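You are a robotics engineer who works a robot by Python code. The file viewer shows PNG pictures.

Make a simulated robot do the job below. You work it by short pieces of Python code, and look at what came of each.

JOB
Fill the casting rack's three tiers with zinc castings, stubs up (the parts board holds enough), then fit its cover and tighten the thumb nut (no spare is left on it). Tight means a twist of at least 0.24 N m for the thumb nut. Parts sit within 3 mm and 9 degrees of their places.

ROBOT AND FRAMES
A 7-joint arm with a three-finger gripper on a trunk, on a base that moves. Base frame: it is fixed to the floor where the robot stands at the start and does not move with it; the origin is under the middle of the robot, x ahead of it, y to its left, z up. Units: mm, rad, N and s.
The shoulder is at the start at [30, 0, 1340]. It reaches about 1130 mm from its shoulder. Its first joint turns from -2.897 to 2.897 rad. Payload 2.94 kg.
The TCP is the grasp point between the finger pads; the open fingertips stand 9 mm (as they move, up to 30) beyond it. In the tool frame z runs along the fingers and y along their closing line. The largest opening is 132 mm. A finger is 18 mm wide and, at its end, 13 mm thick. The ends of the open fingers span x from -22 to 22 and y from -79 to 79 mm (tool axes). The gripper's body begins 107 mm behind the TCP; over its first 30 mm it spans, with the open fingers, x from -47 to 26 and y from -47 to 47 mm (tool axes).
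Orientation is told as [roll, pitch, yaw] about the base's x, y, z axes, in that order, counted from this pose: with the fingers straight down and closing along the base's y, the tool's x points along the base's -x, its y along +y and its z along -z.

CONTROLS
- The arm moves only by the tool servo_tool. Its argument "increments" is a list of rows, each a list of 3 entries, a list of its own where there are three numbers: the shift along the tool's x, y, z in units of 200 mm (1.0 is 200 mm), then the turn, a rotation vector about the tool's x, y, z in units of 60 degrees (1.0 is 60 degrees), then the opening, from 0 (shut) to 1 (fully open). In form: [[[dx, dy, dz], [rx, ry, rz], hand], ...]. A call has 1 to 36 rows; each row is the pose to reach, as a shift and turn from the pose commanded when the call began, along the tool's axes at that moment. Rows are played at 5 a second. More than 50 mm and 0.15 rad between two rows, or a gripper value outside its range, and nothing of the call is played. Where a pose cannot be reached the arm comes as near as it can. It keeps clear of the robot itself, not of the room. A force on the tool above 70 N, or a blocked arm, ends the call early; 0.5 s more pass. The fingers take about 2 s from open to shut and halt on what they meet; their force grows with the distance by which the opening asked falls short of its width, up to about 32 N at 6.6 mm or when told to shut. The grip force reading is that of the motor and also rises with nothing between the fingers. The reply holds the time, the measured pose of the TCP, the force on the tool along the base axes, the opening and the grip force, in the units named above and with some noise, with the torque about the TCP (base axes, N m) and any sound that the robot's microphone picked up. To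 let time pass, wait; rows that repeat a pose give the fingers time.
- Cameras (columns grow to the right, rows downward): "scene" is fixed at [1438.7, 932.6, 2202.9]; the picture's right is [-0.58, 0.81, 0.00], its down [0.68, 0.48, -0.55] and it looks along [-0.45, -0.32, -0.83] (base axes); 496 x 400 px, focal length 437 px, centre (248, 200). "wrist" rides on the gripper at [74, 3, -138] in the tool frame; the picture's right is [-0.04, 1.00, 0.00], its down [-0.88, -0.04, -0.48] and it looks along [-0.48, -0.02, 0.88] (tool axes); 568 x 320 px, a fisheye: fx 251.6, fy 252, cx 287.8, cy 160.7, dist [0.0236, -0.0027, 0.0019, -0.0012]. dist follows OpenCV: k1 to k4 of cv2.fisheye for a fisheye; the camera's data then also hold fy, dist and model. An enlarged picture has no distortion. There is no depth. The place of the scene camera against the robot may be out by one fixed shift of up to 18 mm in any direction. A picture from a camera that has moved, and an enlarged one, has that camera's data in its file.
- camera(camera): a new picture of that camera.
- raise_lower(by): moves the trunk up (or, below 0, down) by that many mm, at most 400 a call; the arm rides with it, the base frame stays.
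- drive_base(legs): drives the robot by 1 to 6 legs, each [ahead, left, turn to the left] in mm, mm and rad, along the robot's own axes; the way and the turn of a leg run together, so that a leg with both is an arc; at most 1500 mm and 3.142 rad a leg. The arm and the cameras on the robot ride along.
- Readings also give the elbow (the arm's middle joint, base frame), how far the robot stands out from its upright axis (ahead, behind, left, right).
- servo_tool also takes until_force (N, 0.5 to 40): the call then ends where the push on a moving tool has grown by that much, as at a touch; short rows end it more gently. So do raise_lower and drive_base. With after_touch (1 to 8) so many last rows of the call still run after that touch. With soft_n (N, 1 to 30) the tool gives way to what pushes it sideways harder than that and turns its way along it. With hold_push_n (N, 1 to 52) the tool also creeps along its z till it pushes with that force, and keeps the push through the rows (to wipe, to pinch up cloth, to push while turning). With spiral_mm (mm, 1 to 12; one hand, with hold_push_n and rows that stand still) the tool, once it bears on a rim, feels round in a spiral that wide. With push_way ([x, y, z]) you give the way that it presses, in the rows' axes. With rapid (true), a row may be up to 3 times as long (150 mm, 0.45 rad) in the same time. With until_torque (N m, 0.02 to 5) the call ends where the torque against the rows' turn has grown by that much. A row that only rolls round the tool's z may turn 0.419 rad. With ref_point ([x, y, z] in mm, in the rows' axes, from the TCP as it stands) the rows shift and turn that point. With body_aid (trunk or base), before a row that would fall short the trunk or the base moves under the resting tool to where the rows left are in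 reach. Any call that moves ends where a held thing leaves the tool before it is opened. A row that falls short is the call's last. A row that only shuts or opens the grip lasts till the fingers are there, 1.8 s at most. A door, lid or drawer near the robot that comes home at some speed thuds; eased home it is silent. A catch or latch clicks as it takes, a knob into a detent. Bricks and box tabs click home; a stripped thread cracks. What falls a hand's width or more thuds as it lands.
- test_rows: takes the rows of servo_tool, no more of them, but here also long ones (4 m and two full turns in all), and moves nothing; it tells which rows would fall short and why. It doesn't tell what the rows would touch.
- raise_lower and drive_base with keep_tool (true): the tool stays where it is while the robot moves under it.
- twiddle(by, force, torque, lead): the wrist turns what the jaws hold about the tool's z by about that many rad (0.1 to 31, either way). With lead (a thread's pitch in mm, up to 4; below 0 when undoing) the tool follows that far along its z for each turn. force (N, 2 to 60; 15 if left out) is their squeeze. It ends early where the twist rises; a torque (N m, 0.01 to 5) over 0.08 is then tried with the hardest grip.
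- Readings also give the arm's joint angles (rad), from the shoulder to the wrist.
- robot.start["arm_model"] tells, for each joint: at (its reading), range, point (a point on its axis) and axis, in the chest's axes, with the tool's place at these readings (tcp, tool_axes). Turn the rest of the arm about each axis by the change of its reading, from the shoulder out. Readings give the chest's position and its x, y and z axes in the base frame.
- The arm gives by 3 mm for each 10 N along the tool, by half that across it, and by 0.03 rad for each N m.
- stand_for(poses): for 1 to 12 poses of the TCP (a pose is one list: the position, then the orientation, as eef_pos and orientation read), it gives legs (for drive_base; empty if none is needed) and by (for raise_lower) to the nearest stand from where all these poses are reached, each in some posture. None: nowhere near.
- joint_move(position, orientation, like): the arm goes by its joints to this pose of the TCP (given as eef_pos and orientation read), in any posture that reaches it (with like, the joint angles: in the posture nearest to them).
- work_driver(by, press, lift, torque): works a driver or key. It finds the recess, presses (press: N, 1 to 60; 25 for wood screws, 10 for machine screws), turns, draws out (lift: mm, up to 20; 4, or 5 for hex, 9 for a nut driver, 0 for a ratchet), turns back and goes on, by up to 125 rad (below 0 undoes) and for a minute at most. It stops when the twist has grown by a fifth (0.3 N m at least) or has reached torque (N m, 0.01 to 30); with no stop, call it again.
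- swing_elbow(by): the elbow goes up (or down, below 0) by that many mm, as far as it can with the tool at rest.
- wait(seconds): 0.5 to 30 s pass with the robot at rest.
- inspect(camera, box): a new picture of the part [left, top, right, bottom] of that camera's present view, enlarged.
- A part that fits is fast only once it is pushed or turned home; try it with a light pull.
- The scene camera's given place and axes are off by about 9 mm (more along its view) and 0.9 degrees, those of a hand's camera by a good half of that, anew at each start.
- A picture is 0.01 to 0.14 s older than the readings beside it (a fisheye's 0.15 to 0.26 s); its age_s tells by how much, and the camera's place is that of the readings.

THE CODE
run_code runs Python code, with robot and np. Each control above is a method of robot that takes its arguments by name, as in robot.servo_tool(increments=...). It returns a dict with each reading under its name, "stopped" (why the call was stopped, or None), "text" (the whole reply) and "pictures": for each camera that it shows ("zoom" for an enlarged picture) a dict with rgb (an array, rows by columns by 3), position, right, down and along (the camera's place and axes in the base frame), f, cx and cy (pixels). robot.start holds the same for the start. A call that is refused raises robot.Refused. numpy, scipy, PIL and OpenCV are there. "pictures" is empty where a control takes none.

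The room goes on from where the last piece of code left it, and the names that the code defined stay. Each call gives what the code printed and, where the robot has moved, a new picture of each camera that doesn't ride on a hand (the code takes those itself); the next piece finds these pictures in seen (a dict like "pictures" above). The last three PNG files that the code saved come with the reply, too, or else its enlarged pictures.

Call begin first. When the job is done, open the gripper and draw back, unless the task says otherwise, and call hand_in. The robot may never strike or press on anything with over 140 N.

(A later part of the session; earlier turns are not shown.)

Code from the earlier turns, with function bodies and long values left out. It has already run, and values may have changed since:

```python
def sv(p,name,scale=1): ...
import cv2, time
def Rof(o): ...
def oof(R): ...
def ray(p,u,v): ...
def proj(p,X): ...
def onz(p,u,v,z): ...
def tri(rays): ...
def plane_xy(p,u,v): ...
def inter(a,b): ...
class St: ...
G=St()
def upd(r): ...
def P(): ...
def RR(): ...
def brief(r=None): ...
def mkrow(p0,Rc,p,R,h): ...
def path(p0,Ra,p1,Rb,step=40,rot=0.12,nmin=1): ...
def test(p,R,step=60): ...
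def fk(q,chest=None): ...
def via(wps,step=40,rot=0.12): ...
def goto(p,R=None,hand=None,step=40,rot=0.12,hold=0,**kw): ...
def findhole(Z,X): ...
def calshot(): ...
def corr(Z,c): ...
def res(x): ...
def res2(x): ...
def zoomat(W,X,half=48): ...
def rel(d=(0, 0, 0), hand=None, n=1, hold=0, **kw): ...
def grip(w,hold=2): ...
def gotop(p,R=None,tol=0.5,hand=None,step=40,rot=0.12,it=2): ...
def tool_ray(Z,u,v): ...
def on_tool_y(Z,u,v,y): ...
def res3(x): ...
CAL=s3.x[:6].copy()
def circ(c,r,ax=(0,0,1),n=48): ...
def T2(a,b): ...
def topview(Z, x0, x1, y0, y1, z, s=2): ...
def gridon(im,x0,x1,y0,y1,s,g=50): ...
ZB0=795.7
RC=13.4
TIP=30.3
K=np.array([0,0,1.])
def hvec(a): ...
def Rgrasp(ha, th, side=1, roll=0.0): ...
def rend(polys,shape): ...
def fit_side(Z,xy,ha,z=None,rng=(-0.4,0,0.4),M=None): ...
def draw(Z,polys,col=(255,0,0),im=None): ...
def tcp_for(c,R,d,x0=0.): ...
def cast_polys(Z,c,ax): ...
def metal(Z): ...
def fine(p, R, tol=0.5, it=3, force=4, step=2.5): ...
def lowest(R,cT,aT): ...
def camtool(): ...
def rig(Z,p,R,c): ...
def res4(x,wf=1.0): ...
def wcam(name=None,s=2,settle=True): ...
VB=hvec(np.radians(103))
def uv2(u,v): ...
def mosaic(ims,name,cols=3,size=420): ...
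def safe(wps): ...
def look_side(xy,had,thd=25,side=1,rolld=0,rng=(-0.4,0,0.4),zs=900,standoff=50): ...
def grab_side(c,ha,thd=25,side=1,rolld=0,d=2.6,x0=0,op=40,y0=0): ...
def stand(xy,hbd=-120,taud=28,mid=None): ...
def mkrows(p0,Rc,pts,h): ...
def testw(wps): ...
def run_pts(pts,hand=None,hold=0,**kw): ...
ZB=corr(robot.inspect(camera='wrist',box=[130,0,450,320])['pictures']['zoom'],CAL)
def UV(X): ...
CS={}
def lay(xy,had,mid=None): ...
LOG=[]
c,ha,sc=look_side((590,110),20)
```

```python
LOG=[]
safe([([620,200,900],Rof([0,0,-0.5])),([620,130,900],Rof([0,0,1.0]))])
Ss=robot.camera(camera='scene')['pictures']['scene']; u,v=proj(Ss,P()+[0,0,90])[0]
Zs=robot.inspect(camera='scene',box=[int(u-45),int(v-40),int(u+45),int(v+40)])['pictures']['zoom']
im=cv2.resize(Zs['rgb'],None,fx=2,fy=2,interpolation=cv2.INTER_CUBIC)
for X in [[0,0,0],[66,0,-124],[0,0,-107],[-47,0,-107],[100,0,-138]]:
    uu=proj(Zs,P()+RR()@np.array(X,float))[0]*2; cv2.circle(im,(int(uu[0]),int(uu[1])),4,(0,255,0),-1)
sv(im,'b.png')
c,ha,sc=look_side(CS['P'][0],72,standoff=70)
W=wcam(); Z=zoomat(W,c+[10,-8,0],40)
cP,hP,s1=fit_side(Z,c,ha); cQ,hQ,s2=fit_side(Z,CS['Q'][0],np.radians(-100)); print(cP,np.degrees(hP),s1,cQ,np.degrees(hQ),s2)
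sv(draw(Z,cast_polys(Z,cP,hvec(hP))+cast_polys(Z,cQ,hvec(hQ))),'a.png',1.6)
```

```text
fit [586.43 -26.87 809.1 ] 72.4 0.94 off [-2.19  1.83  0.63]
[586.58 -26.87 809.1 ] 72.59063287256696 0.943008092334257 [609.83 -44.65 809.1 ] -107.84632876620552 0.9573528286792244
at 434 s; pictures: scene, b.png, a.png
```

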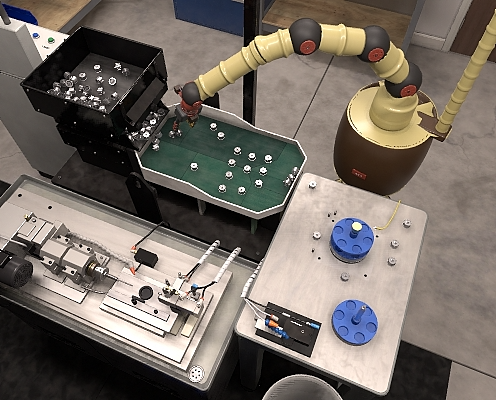

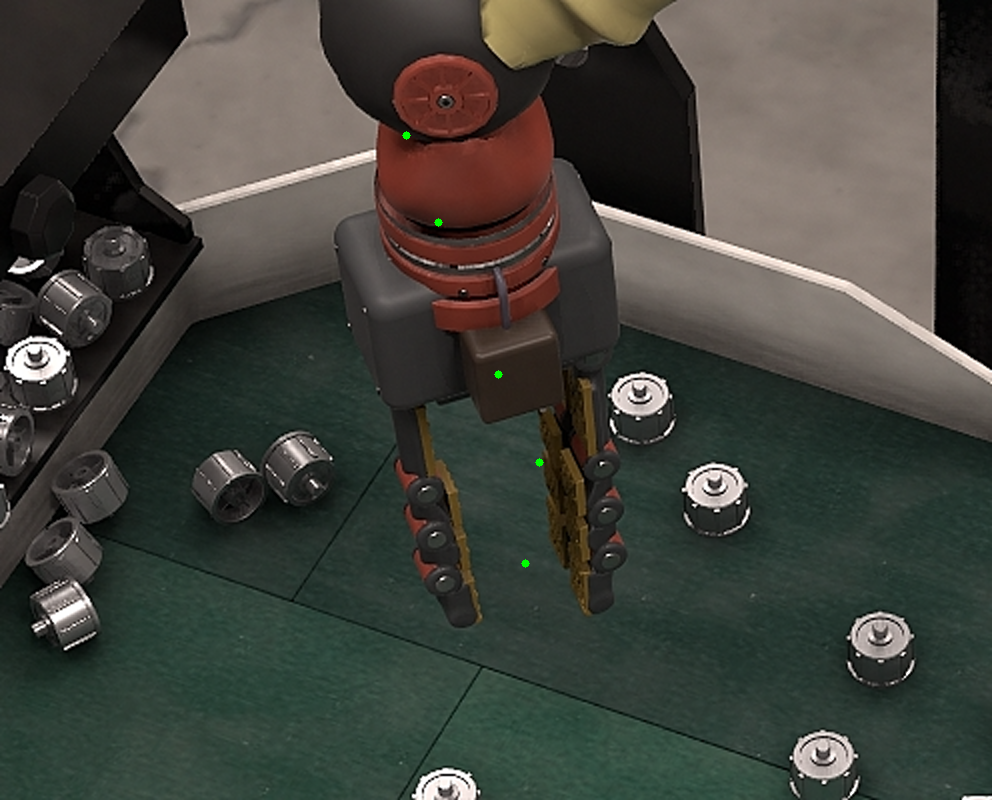

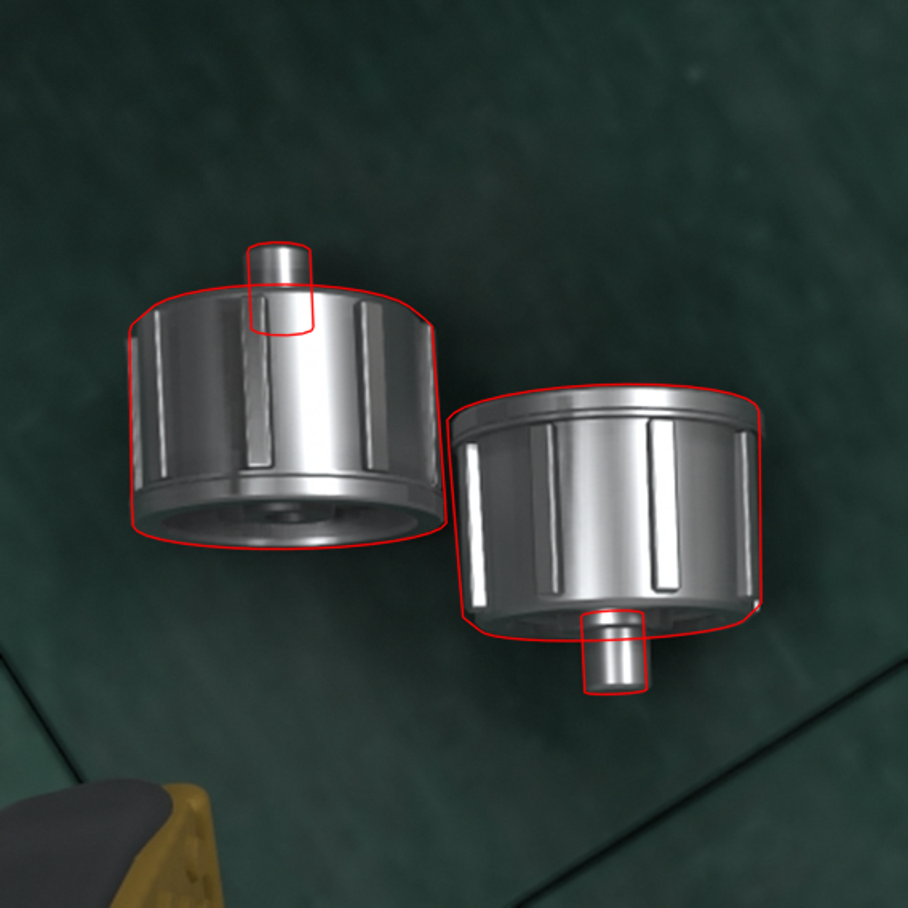

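```python
LOG=[]
grab_side(cP,hP,thd=20,d=1.0,x0=11.0)
mosaic(LOG,'a.png',1,700)
```

```text
held 27.9 27.9 18.7 [13.43  0.   26.15] [-0.94  0.   -0.33]
at 446 s; pictures: scene, a.png
```

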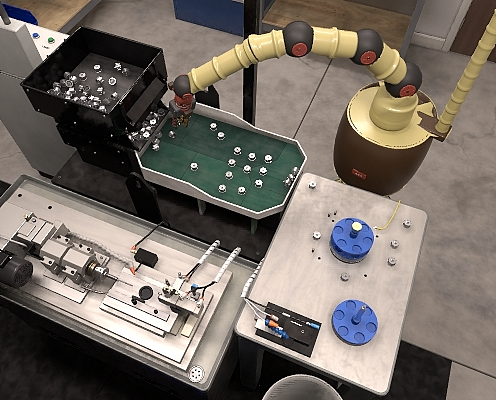

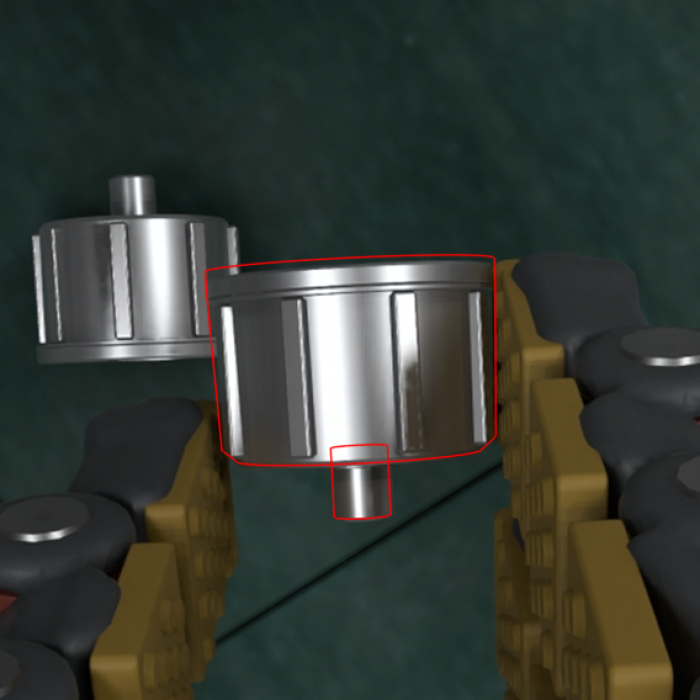

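```python
LOG=[]
stand(uv2(500,175),taud=24,mid=[([590,100,900],Rof([0,0.1,1.0])),([560,220,900],Rof([0,0,-0.5]))])
safe([([580,200,900],Rof([0,0,-1.9])),([620,60,900],Rgrasp(hQ,np.radians(-22)))])
c,ha,sc=look_side(cQ,np.degrees(hQ),thd=-22,rng=(0,)); brief()
mosaic(LOG,'a.png',2,500)
```

```text
gap -4.6 lean 46.4
STOPPED: stopped in row 12: the force on the tool changed by as much as was asked; the commanded pose now lies on the row's line, as far along as the tool got
down [ 0.52  0.08 -0.51]
fit [609.41 -40.65 809.1 ] -106.2 0.87 off [ 2.24 -1.16  2.65]
t 467.8 p [620.7, -16.1, 883.8] o [0.001, -0.384, -1.886] F [-0.4, 0.9, 0.3] T [-0.01, -0.01, -0.02] w 53.6 gf 0.1 q [0.862, 0.897, 0.499, 0.609, -0.4, 0.96, 1.223]
at 468 s; pictures: scene, a.png
```

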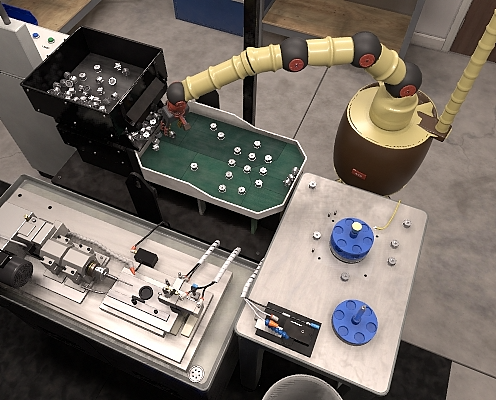

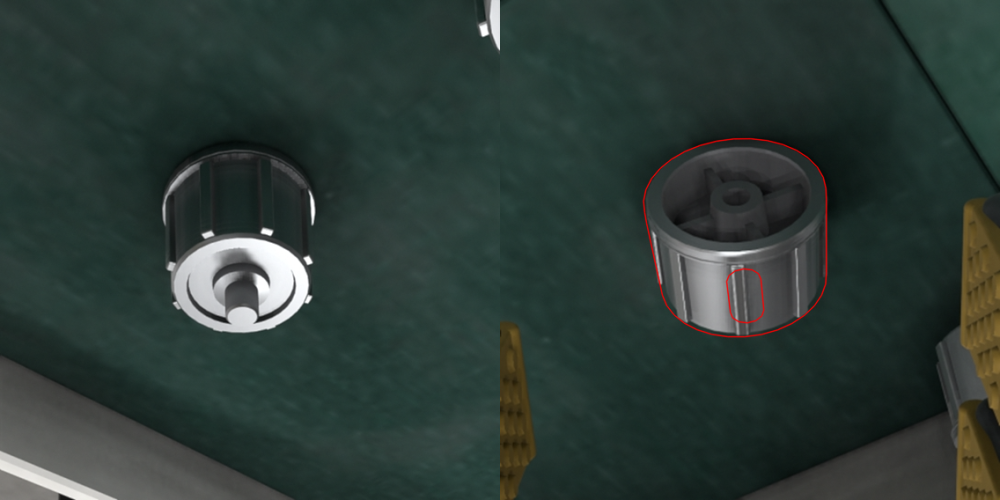

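```python
for n,a,b in [('T',(624,748),(394,775)),('U',(683,735),(447,762)),('Q',(586,682),(343,714))]:
    print(n,T2(a,b),onz(ZB,b[0]/2,b[1]/2,ZB0+RC))
def foot(c,R,d,x0,op):
    p=tcp_for(c,R,d,x0); o=op/2
    return [np.array([[x,y,TIP] for x,y in q])@R.T+p for q in [[(22,o),(22,o+13),(-22,o+13),(-22,o)],[(9,-o),(9,-o-13),(-9,-o-13),(-9,-o)]]]
Rq=Rgrasp(hQ,np.radians(-22))
im=ZB['rgb'].copy()
cq=onz(ZB,343/2,714/2,ZB0+RC)
im=draw(ZB,[proj(ZB,f) for f in foot(cq,Rq,3,-4,37)],im=im)
print(foot(cQ,Rq,3,-4,37))
sv(im[310:430,120:280],'a.png',6)
```

```text
T (array([642.9 , -84.28, 810.  ]), [np.float64(0.6690180965885953), np.float64(0.6690180965886395)]) [642.69 -84.28 809.1 ]
U (array([675.85, -65.44, 811.79]), [np.float64(0.7871258874637748), np.float64(0.7871258874638442)]) [675.58 -67.04 809.1 ]
Q (array([609.  , -37.83, 810.15]), [np.float64(0.3151439203424329), np.float64(0.3151439203425342)]) [608.71 -38.37 809.1 ]
[array([[634.49, -28.44, 796.58],
       [646.86, -32.43, 796.58],
       [634.36, -71.26, 813.06],
       [621.98, -67.27, 813.06]]), array([[595.57, -28.58, 801.45],
       [583.2 , -24.59, 801.45],
       [578.08, -40.48, 808.19],
       [590.46, -44.46, 808.19]])]
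at 468 s; pictures: a.png
```

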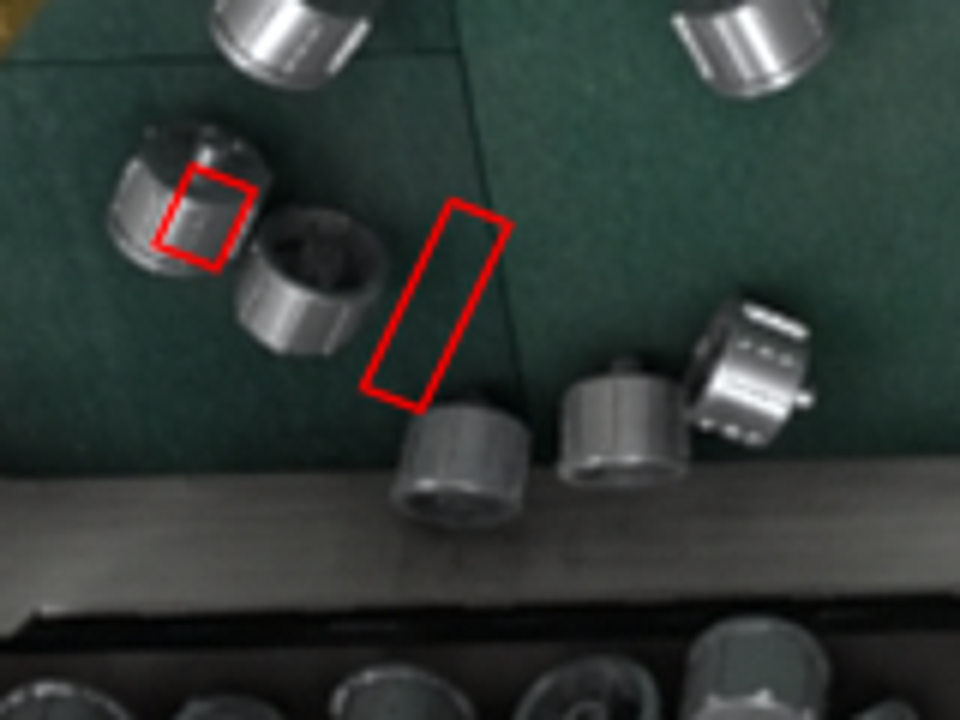

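```python
LOG=[]
grab_side(c,(ha+hQ)/2,thd=-22,d=3.0,x0=-3,op=37)
lay((590,90),20,mid=[([620,60,900],RR()),([600,110,900],Rof([0,-0.2,-0.6]))])
c,ha,sc=look_side((590,90),20)
assert sc>0.7
grab_side(c,ha)
stand(uv2(497,108),mid=[([560,220,900],Rof([0,0,-1.0]))])
mosaic(LOG,'a.png',2,500)
```

```text
held 27.7 27.7 19.2 [-4.1   0.   25.61] [-0.93 -0.    0.38]
STOPPED: stopped in row 7: the force on the tool changed by as much as was asked; the commanded pose now lies on the row's line, as far along as the tool got
down [ 2.93 -0.5   2.02]
fit [590.39  87.3  809.1 ] 19.4 0.96 off [0.26 1.45 1.55]
held 27.6 27.6 18.6 [-1.18  0.   27.44] [-0.91 -0.   -0.42]
gap 2.0 lean 36.9
STOPPED: stopped in row 9: the held thing left the tool; the commanded pose is now the measured one
Traceback (most recent call last):
  File "code47", line 8, in <module>
    stand(uv2(497,108),mid=[([560,220,900],Rof([0,0,-1.0]))])
    ~~~~~^^^^^^^^^^^^^^^^^^^^^^^^^^^^^^^^^^^^^^^^^^^^^^^^^^^^
  File "code32", line 60, in stand
    safe(wps); gotop(pr+[0,0,7],Rr,tol=1,it=1)
    ~~~~^^^^^
  File "code32", line 23, in safe
    if r.get('stopped'): raise RuntimeError('stopped')
                         ^^^^^^^^^^^^^^^^^^^^^^^^^^^^^
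RuntimeError: stopped
at 508 s; pictures: scene, 634_zoom.png, 639_zoom.png, 650_zoom.png
```

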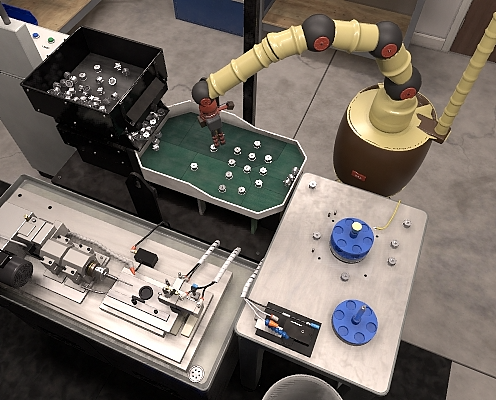

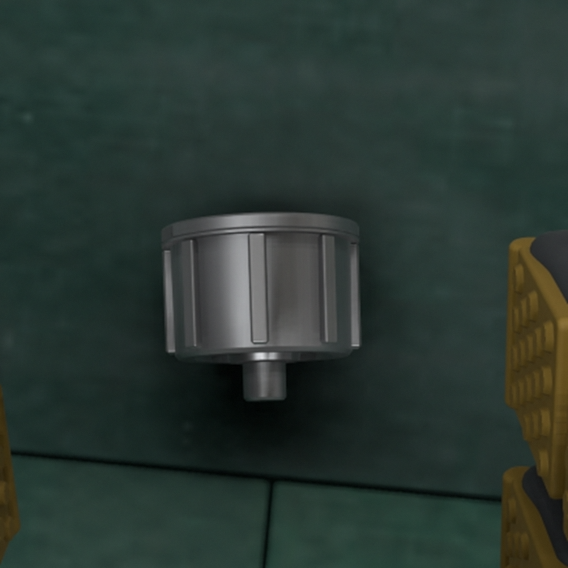

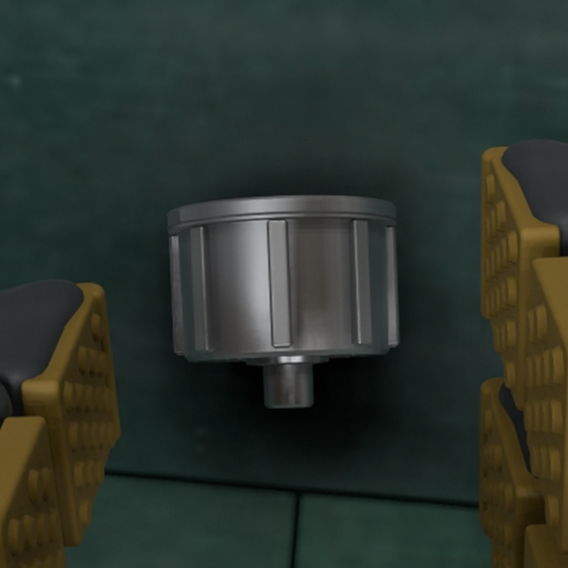

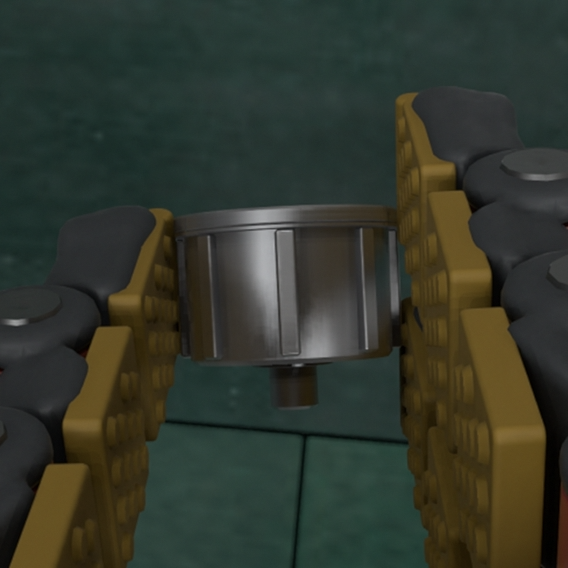

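```python
print(G.r['text'])
G.hand=1.0
safe([([570,260,980],Rof([0,0,-1.35]))]); brief()
WA=wcam(); ZA=corr(robot.inspect(camera='wrist',box=[130,0,450,320])['pictures']['zoom'],CAL); sv(ZA,'a.png',2)
mosaic(LOG,'b.png',2,500)
```

```text
clock: 507.6
eef_pos: [575.0, 172.4, 895.4]
orientation: [-0.072, 0.157, -0.519]
force: [0.0, -0.1, 0.3]
wrist_torque: [0.0, 0.01, -0.02]
grip_width: 21.9
gripper_force: 0.6
joint angles: [0.812, 0.562, 0.613, 0.99, -0.129, 1.105, -0.236]
elbow: [364.5, 440.1, 1361.4]
joints allow a turn about the tool's z of: [3.142, -2.618]
trunk travel left (down, up): [-188.0, 352.0]
robot x, y, heading: [102.6, 688.3, -0.002]
stands out: [589.0, 300.0, 270.0, 580.0]
chest position: [106.7, 684.5, 1121.6]
chest axes: [[1.0, -0.0033, -0.0052], [0.0033, 1.0, 0.004], [0.0052, -0.004, 1.0]]
stopped in row 9: the held thing left the tool; the commanded pose is now the measured one
t 510.0 p [569.5, 262.4, 983.7] o [0.001, -0.005, -1.352] F [0.0, 0.0, -0.5] T [-0.03, 0.06, -0.03] w 131.4 gf 0.0 q [0.766, 0.185, 0.707, 1.274, -0.003, 0.967, 0.583]
at 510 s; pictures: scene, a.png, b.png
```

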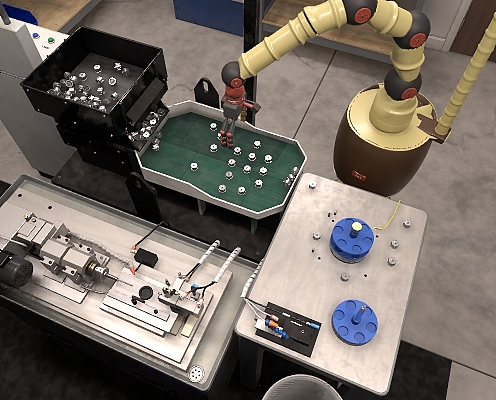

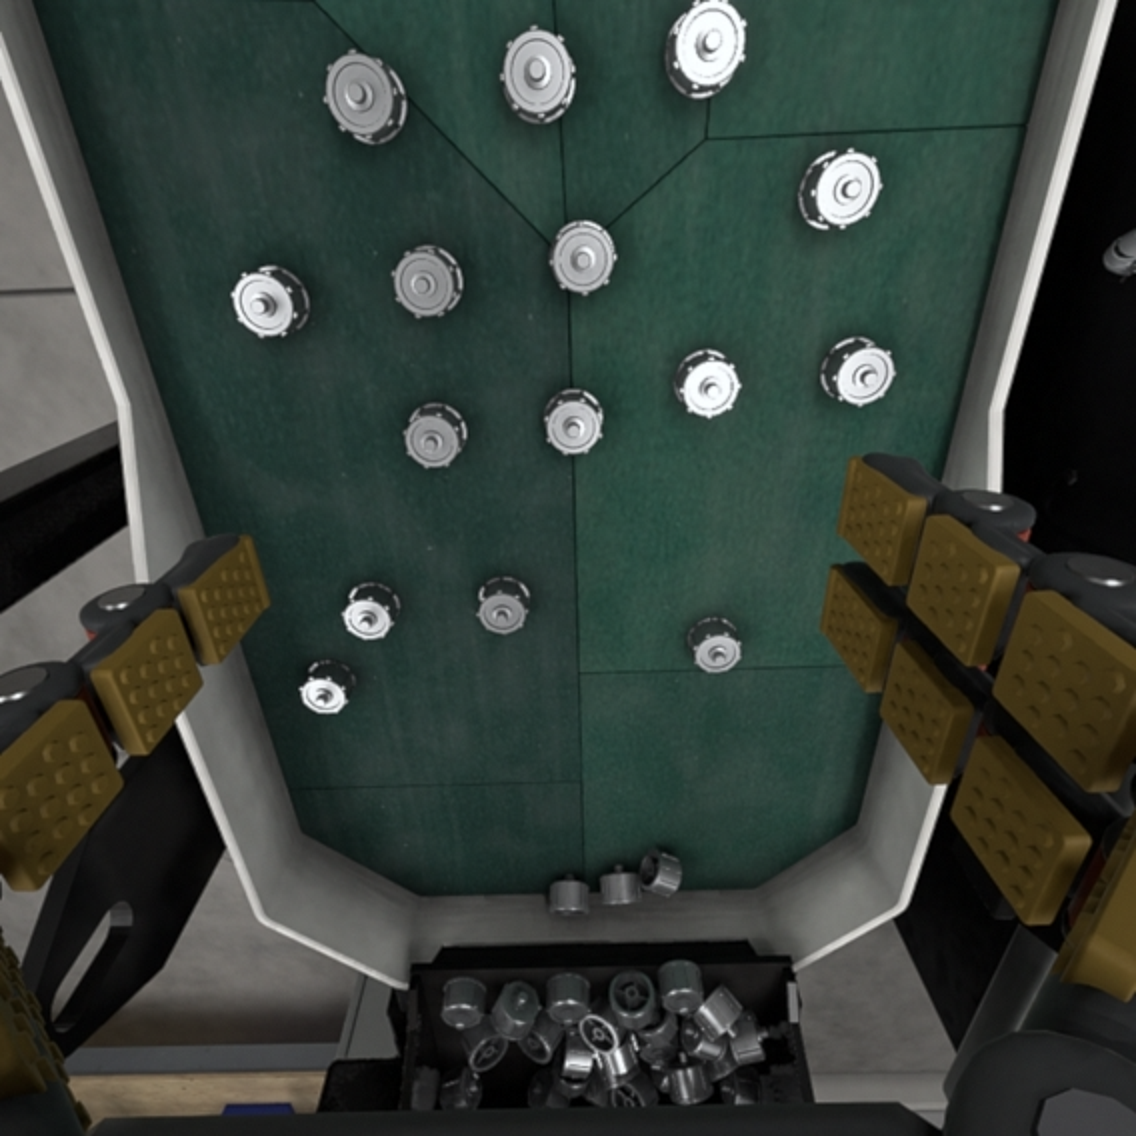

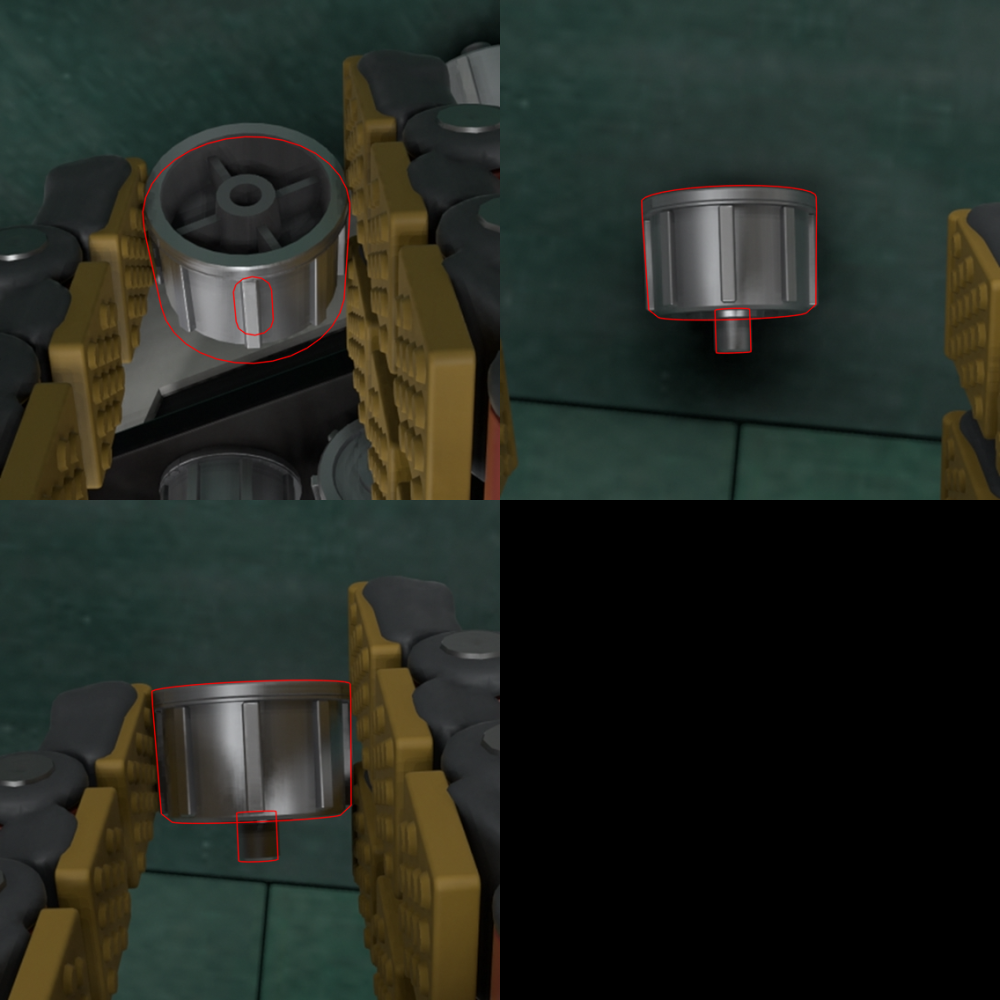

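```python
safe([([540,400,960],Rof([0,0,-0.5])),([575,490,930],Rof([0,0.2,0.23]))]); brief()
WA=wcam(); ZA=zoomat(WA,[510,485,810],75); sv(ZA,'a.png',2)
safe([([500,470,930],Rof([0,0,1.0])),([500,470,930],Rof([0,0,1.8]))]); brief()
WB=wcam(); ZB=zoomat(WB,[510,485,810],75); sv(ZB,'b.png',2)
```

```text
t 514.7 p [572.5, 489.0, 928.3] o [0.0, 0.203, 0.23] F [-0.6, 0.5, -0.1] T [0.0, 0.02, 0.0] w 131.4 gf 0.0 q [0.36, 0.059, 0.798, 1.52, -0.14, 0.934, -0.499]
t 518.7 p [500.2, 471.8, 931.0] o [-0.001, -0.002, 1.799] F [0.5, -0.2, -1.0] T [-0.02, 0.01, -0.01] w 131.4 gf 0.0 q [0.531, -0.178, 0.845, 1.78, 0.003, 0.693, -2.337]
at 519 s; pictures: scene, a.png, b.png
```

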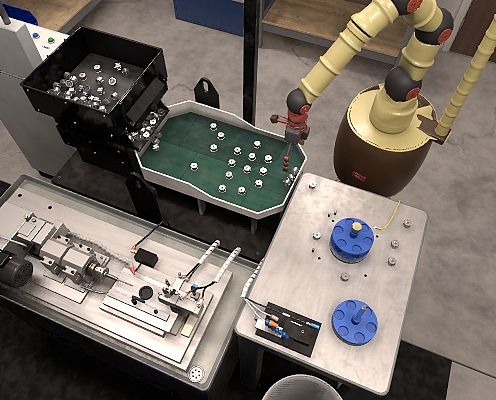

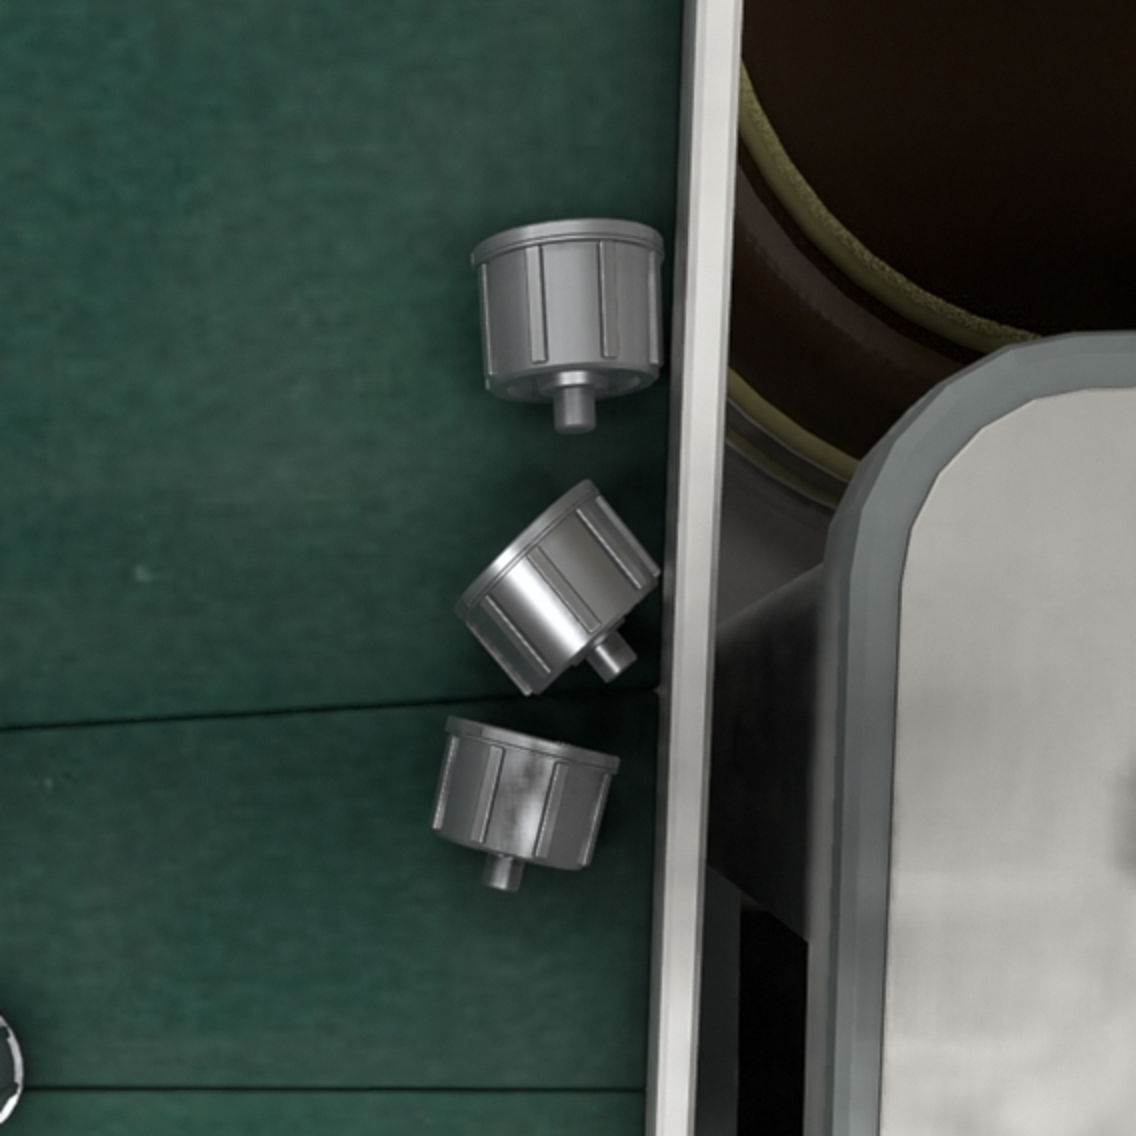

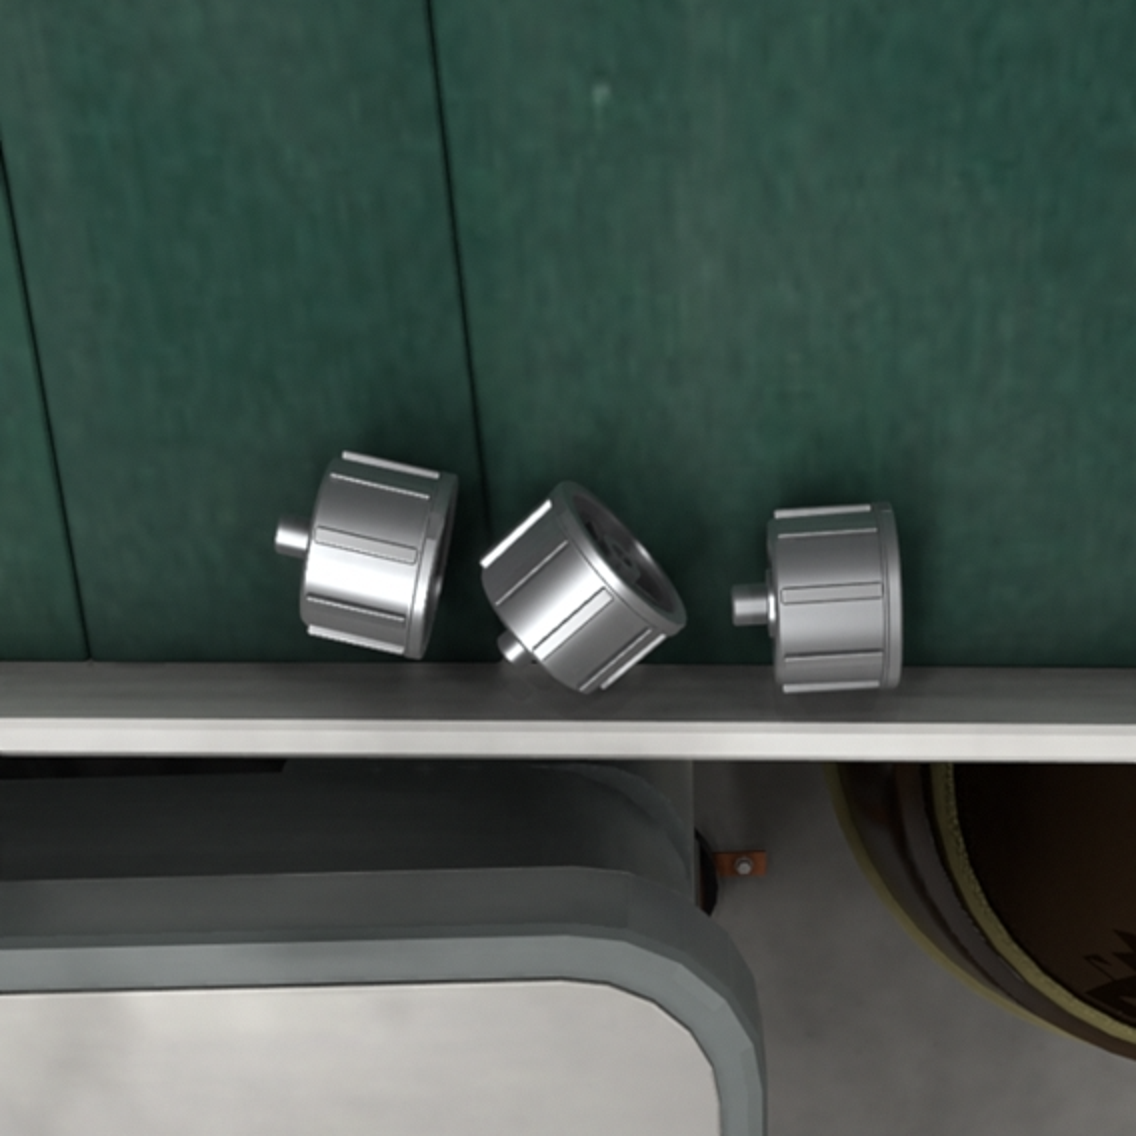

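```python
X1=onz(ZB,100/2,660/2,ZB0); X2=onz(ZB,1100/2,668/2,ZB0); print('wall foot',UV(X1),UV(X2))
print('seam at wall from A',UV(onz(ZA,655/2,689/2,ZB0)),UV(onz(ZB,492/2,600/2,ZB0)))
vw=(X1@VB+X2@VB)/2
def onv(Z,u,v,vv):
    o,d=ray(Z,u/2,v/2); return o+d*(vv-o@VB)/(d@VB)
print('wall top inner',UV(onv(ZB,568,721,vw)),UV(onv(ZB,568,731,vw+1)))
for z in (818,820,822,825): print(z,UV(onz(ZA,670/2,568/2,z)),UV(onz(ZA,718/2,568/2,z)),UV(onz(ZB,568/2,721/2,z)),UV(onz(ZB,568/2,757/2,z)))
print('table edge',UV(onz(ZB,300/2,940/2,845)),UV(onz(ZA,812/2,900/2,845)))
M=metal(ZA); 
def wallmask(Z,M):
    uu,vv=np.meshgrid(np.arange(568),np.arange(568))
    line=proj(Z,[uv2(480,vw)+K*ZB0,uv2(720,vw)+K*ZB0]); ins=proj(Z,uv2(600,vw-30)+K*ZB0)[0]
    n=np.array([line[1,1]-line[0,1],line[0,0]-line[1,0]]); n*=np.sign(n@(ins-line[0]))
    M=M.copy(); M[(uu-line[0,0])*n[0]+(vv-line[0,1])*n[1]<0]=0; return M
M=wallmask(ZA,M); im=None
for n,uv,h in [('B',(570,315),15),('C',(560,590),55),('D',(527,795),0)]:
    c,ha,sc=fit_side(ZA,onz(ZA,uv[0]/2,uv[1]/2,ZB0+RC),np.radians(h),M=M,rng=(0,)); CS[n]=(c,ha); print(n,c,UV(c),np.degrees(ha),sc)
    im=draw(ZA,cast_polys(ZA,c,hvec(ha)),im=im)
sv(im,'a.png',1.5)
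```

```text
wall foot [683.25 368.18 795.7 ] [525.68 376.54 795.7 ]
seam at wall from A [620.84 373.02 795.7 ] [620.77 361.11 795.7 ]
wall top inner [608.67 372.36 818.48] [608.68 373.36 819.85]
818 [604.75 373.65 818.  ] [605.03 380.54 818.  ] [608.71 372.56 818.  ] [609.13 378.29 818.  ]
820 [604.92 373.47 820.  ] [605.2 380.3 820. ] [608.55 371.73 820.  ] [608.96 377.41 820.  ]
822 [605.08 373.29 822.  ] [605.36 380.07 822.  ] [608.39 370.9  822.  ] [608.8  376.54 822.  ]
825 [605.34 373.02 825.  ] [605.61 379.71 825.  ] [608.15 369.66 825.  ] [608.56 375.22 825.  ]
table edge [645.99 392.34 845.  ] [649.7 389.9 845. ]
B [474.09 480.08 809.1 ] [569.93 361.13 809.1 ] 13.156203847166092 0.855703512094217
C [510.63 485.12 809.1 ] [606.67 357.82 809.1 ] 52.39160133183795 0.9727992350830442
D [540.39 485.08 809.1 ] [635.66 351.09 809.1 ] -2.6554738449068926 0.948130521151179
at 519 s; pictures: a.png
```

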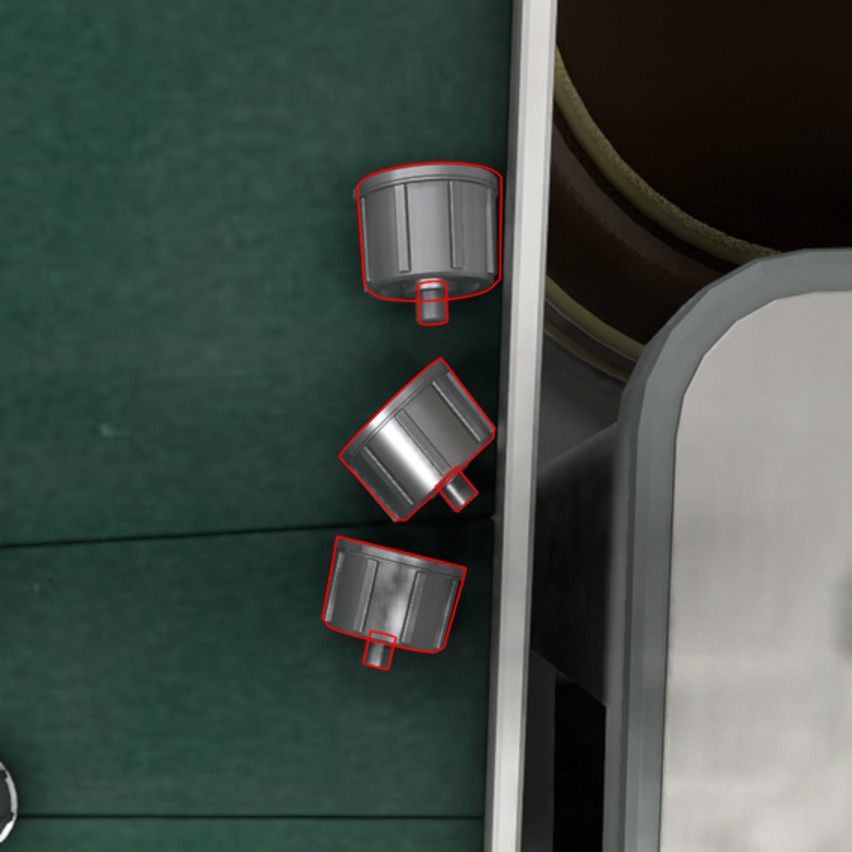

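```python
def roll_away(c,ha,dist=26,sgn=-1,lead=0):
    d=hvec(ha+sgn*np.pi/2); z=-K; y=np.cross(z,d); R=np.stack([d,y,z],1)
    top=c+K*13.5+d*lead
    G.hand=0.0
    safe([([top[0],top[1],900],R)]); rel(hold=4)
    gotop(top+K*(30.5+14),R,it=1); W=wcam(); Z=zoomat(W,c,50); LOG.append(draw(Z,cast_polys(Z,c,hvec(ha))))
    gotop(top+K*(30.5+6)+G.off,R,it=2,tol=0.7)
    r=rel([0,0,-10],n=10,until_force=2); print('tip z',P()[2]-30.5,P()[:2]-top[:2]-G.off[:2])
    if not r.get('stopped'): print('no touch'); rel([0,0,40],n=2); return
    n=int(dist/2)
    r=rel(d*dist,n=n,hold=2,hold_push_n=2.5); brief()
    rel([0,0,6],n=3); rel([0,0,45],n=2)
LOG=[]
c,ha=CS['D']
roll_away(c,ha,28,lead=-2)
W=wcam(); Z=zoomat(W,c,70); LOG.append(Z['rgb'])
mosaic(LOG,'a.png',2,600)
```

```text
tip z 820.0 [0.21 0.06]
no touch
at 530 s; pictures: scene, a.png
```

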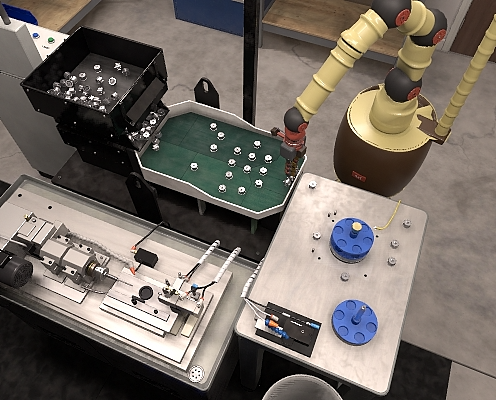

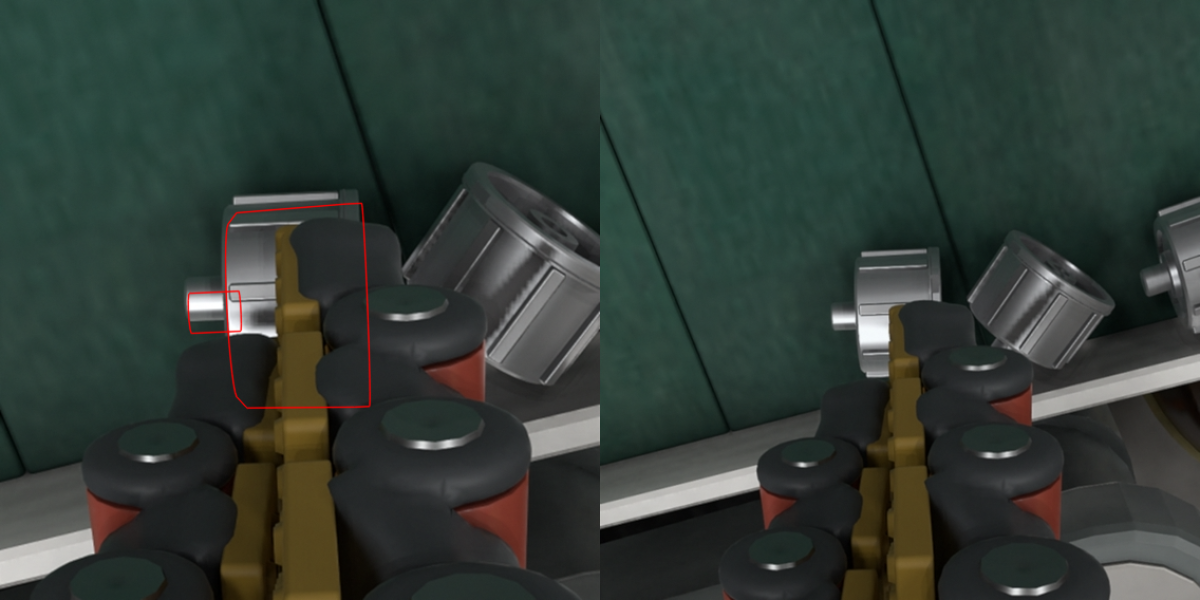

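```python
def roll_away(c,ha,dist=26,sgn=-1,lead=0,depth=14,start=4):
    d=hvec(ha+sgn*np.pi/2); z=-K; y=np.cross(z,d); R=np.stack([d,y,z],1)
    top=c+K*13.5+d*lead
    G.hand=0.0
    safe([([top[0],top[1],900],R)]); rel(hold=4)
    gotop(top+K*(30.5+14),R,it=1); W=wcam(); Z=zoomat(W,c,50); LOG.append(draw(Z,cast_polys(Z,c,hvec(ha))))
    gotop(top+K*(30.5+start)+G.off,R,it=2,tol=0.7)
    r=rel([0,0,-depth],n=depth,until_force=2); print('tcp z',P()[2],P()[:2]-top[:2]-G.off[:2]); brief()
    if not r.get('stopped'): print('no touch'); rel([0,0,40],n=2); return
    n=int(dist/2)
    r=rel(d*dist,n=n,hold=2,hold_push_n=2.5); brief()
    rel([0,0,6],n=3); rel([0,0,45],n=2)
LOG=[]
roll_away(c,ha,28,lead=1,depth=13)
W=wcam(); Z=zoomat(W,c,70); LOG.append(Z['rgb'])
mosaic(LOG,'a.png',2,600)
```

```text
STOPPED: stopped in row 12: the force on the tool changed by as much as was asked; the commanded pose now lies on the row's line, as far along as the tool got
tcp z 848.0 [2.05 1.65]
t 538.5 p [541.8, 485.8, 848.0] o [-0.005, 0.003, 1.525] F [0.0, 0.4, 2.5] T [0.03, 0.0, -0.02] w 0.0 gf 25.8 q [0.457, -0.009, 0.904, 1.684, 0.003, 0.553, -1.986]
t 541.9 p [539.5, 456.9, 848.5] o [-0.005, 0.001, 1.525] F [-0.9, 0.4, 1.9] T [0.02, -0.01, -0.01] w 0.0 gf 23.8 q [0.515, 0.019, 0.892, 1.653, 0.005, 0.569, -2.046]
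at 544 s; pictures: scene, a.png
```

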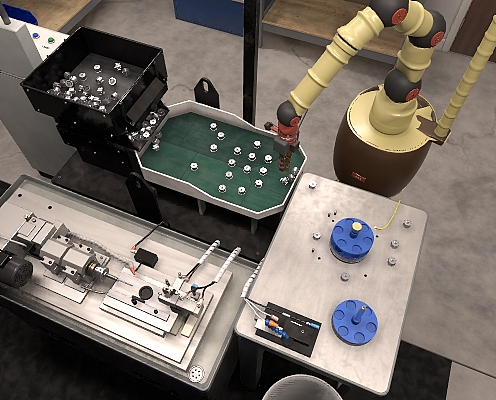

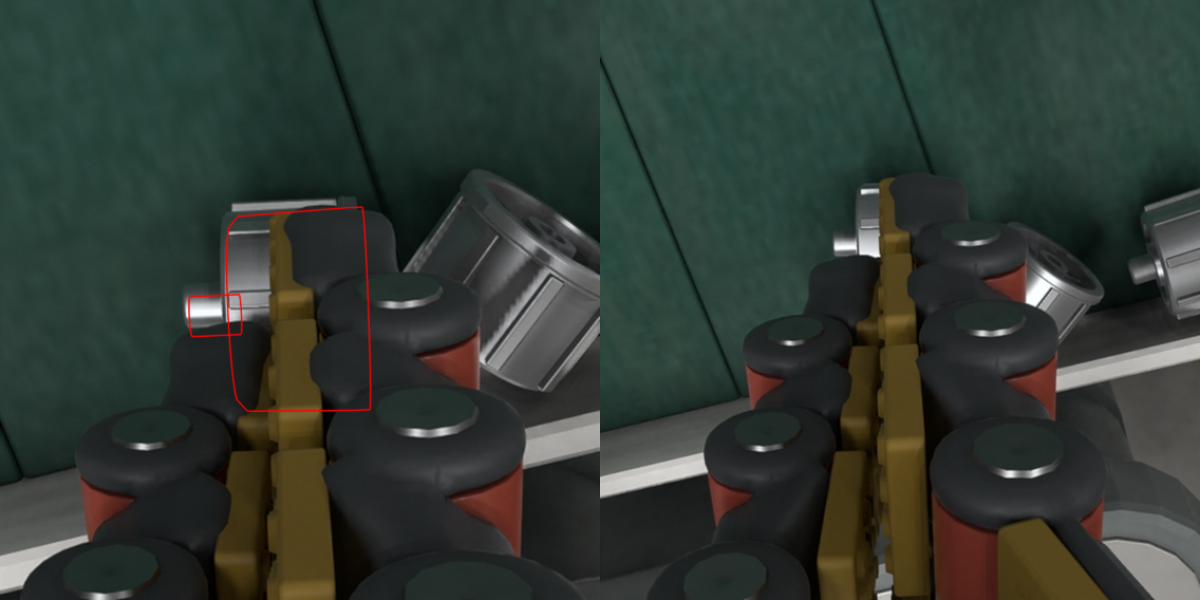

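```python
def roll_away(c,ha,dist=26,sgn=-1,lead=0):
    d=hvec(ha+sgn*np.pi/2); z=-K; y=np.cross(z,d); R=np.stack([d,y,z],1)
    top=c+K*13.5+d*lead
    G.hand=0.0
    safe([([top[0],top[1],890],R)]); rel(hold=4)
    gotop(top+K*(25.5+16),R,it=1); W=wcam(); Z=zoomat(W,c,50); LOG.append(draw(Z,cast_polys(Z,c,hvec(ha))))
    gotop(top+K*(25.5+4)+G.off,R,it=2,tol=0.7)
    r=rel([0,0,-9],n=9,until_force=2); print('tcp z',P()[2],P()[:2]-top[:2]-G.off[:2])
    if not r.get('stopped'): print('no touch'); rel([0,0,40],n=2); return
    r=rel(d*dist,n=int(dist/2),hold=2,hold_push_n=2.5); brief()
    rel([0,0,6],n=3); rel([0,0,40],n=2)
def survey3(guess):
    G.hand=0.8
    safe([([570,470,925],Rof([0,0.2,0.2]))])
    W=wcam(); Z=zoomat(W,[510,470,810],75); M=wallmask(Z,metal(Z)); im=None
    for n,(c,ha) in guess.items():
        c,ha,sc=fit_side(Z,c,ha,M=M,rng=(0,)); CS[n]=(c,ha); print(n,c,UV(c),np.degrees(ha),sc)
        im=draw(Z,cast_polys(Z,c,hvec(ha)),im=im)
    LOG.append(im)
LOG=[]
c,ha=CS['B']
roll_away(c,ha,32,lead=2)
survey3({'B':(CS['B'][0]-16*VB,CS['B'][1]),'C':CS['C'],'D':(CS['D'][0]+[0,-14,0],CS['D'][1])})
mosaic(LOG,'a.png',2,600)
```

```text
STOPPED: stopped in row 6: the force on the tool changed by as much as was asked; the commanded pose now lies on the row's line, as far along as the tool got
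tcp z 850.0 [-0.54 -0.74]
t 555.9 p [482.0, 444.8, 848.7] o [0.002, 0.001, 1.802] F [0.0, -0.6, 2.0] T [0.0, 0.02, -0.01] w 0.0 gf 23.1 q [0.604, -0.063, 0.915, 1.765, 0.0, 0.525, -2.407]
B [476.07 463.21 809.1 ] [568.06 344.24 809.1 ] 14.017895597475851 0.9455324087753696
C [508.79 484.29 809.1 ] [604.69 357.42 809.1 ] 51.95635554991472 0.9556082178105431
D [538.11 469.94 809.1 ] [630.03 336.84 809.1 ] -2.9062998225328527 0.9675564199787811
at 562 s; pictures: scene, a.png
```

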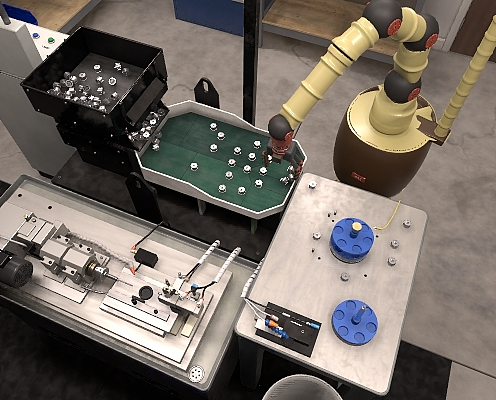

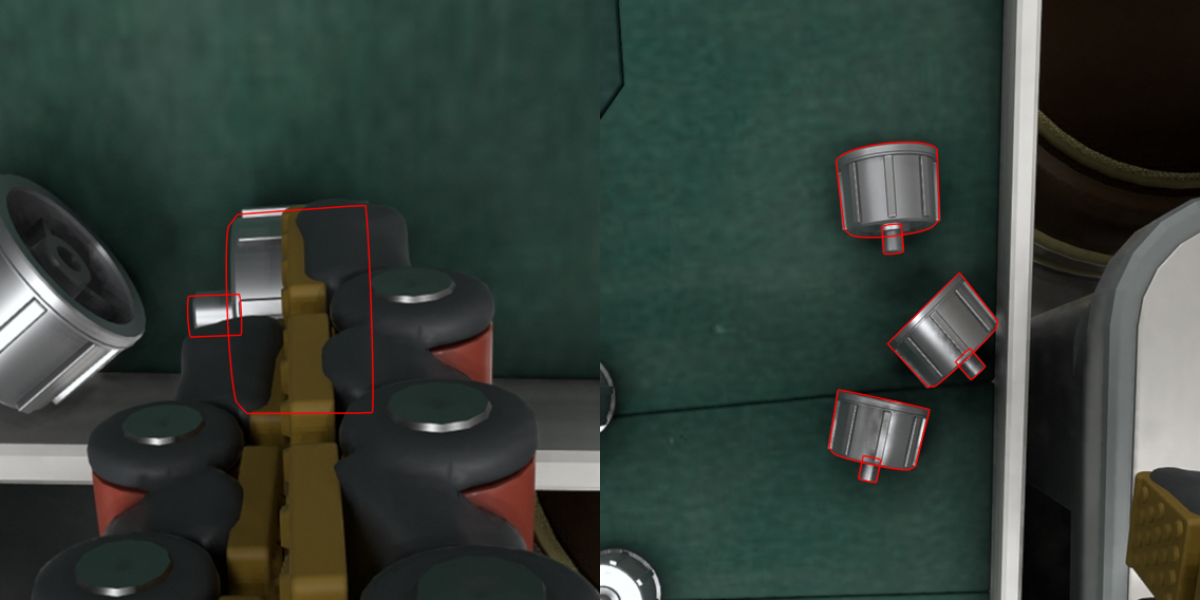

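```python
LOG=[]
safe([([530,460,900],Rof([0,0,1.0]))])
c,ha=CS['B']; roll_away(c,ha,34,lead=1)
c,ha=CS['D']; roll_away(c,ha,36,lead=1)
survey3({'B':(CS['B'][0]-17*VB,CS['B'][1]),'C':CS['C'],'D':(CS['D'][0]+[0,-18,0],CS['D'][1])})
mosaic(LOG,'a.png',3,450)
```

```text
STOPPED: stopped in row 6: the force on the tool changed by as much as was asked; the commanded pose now lies on the row's line, as far along as the tool got
tcp z 849.4 [-1.32  0.85]
t 576.6 p [483.6, 430.8, 848.2] o [0.001, -0.003, 1.811] F [-0.6, 0.7, 2.1] T [0.04, 0.03, -0.02] w 0.0 gf 24.7 q [0.63, -0.04, 0.894, 1.745, 0.005, 0.543, -2.449]
STOPPED: stopped in row 7: the force on the tool changed by as much as was asked; the commanded pose now lies on the row's line, as far along as the tool got
tcp z 849.1 [-0.24  0.16]
t 591.3 p [533.8, 436.1, 848.9] o [0.0, -0.001, 1.522] F [0.3, -1.4, 3.2] T [0.01, 0.02, 0.03] w 0.0 gf 24.7 q [0.559, 0.047, 0.855, 1.656, 0.003, 0.581, -2.084]
B [482.53 447.09 809.1 ] [570.73 327.09 809.1 ] 14.528475762777456 0.9040156732423602
C [509.72 484.52 809.1 ] [605.65 357.44 809.1 ] 52.38446795337244 0.9342698858320918
D [538.02 451.89 809.1 ] [625.89 319.28 809.1 ] -2.3647529131224614 0.942399873998228
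at 597 s; pictures: scene, a.png
```

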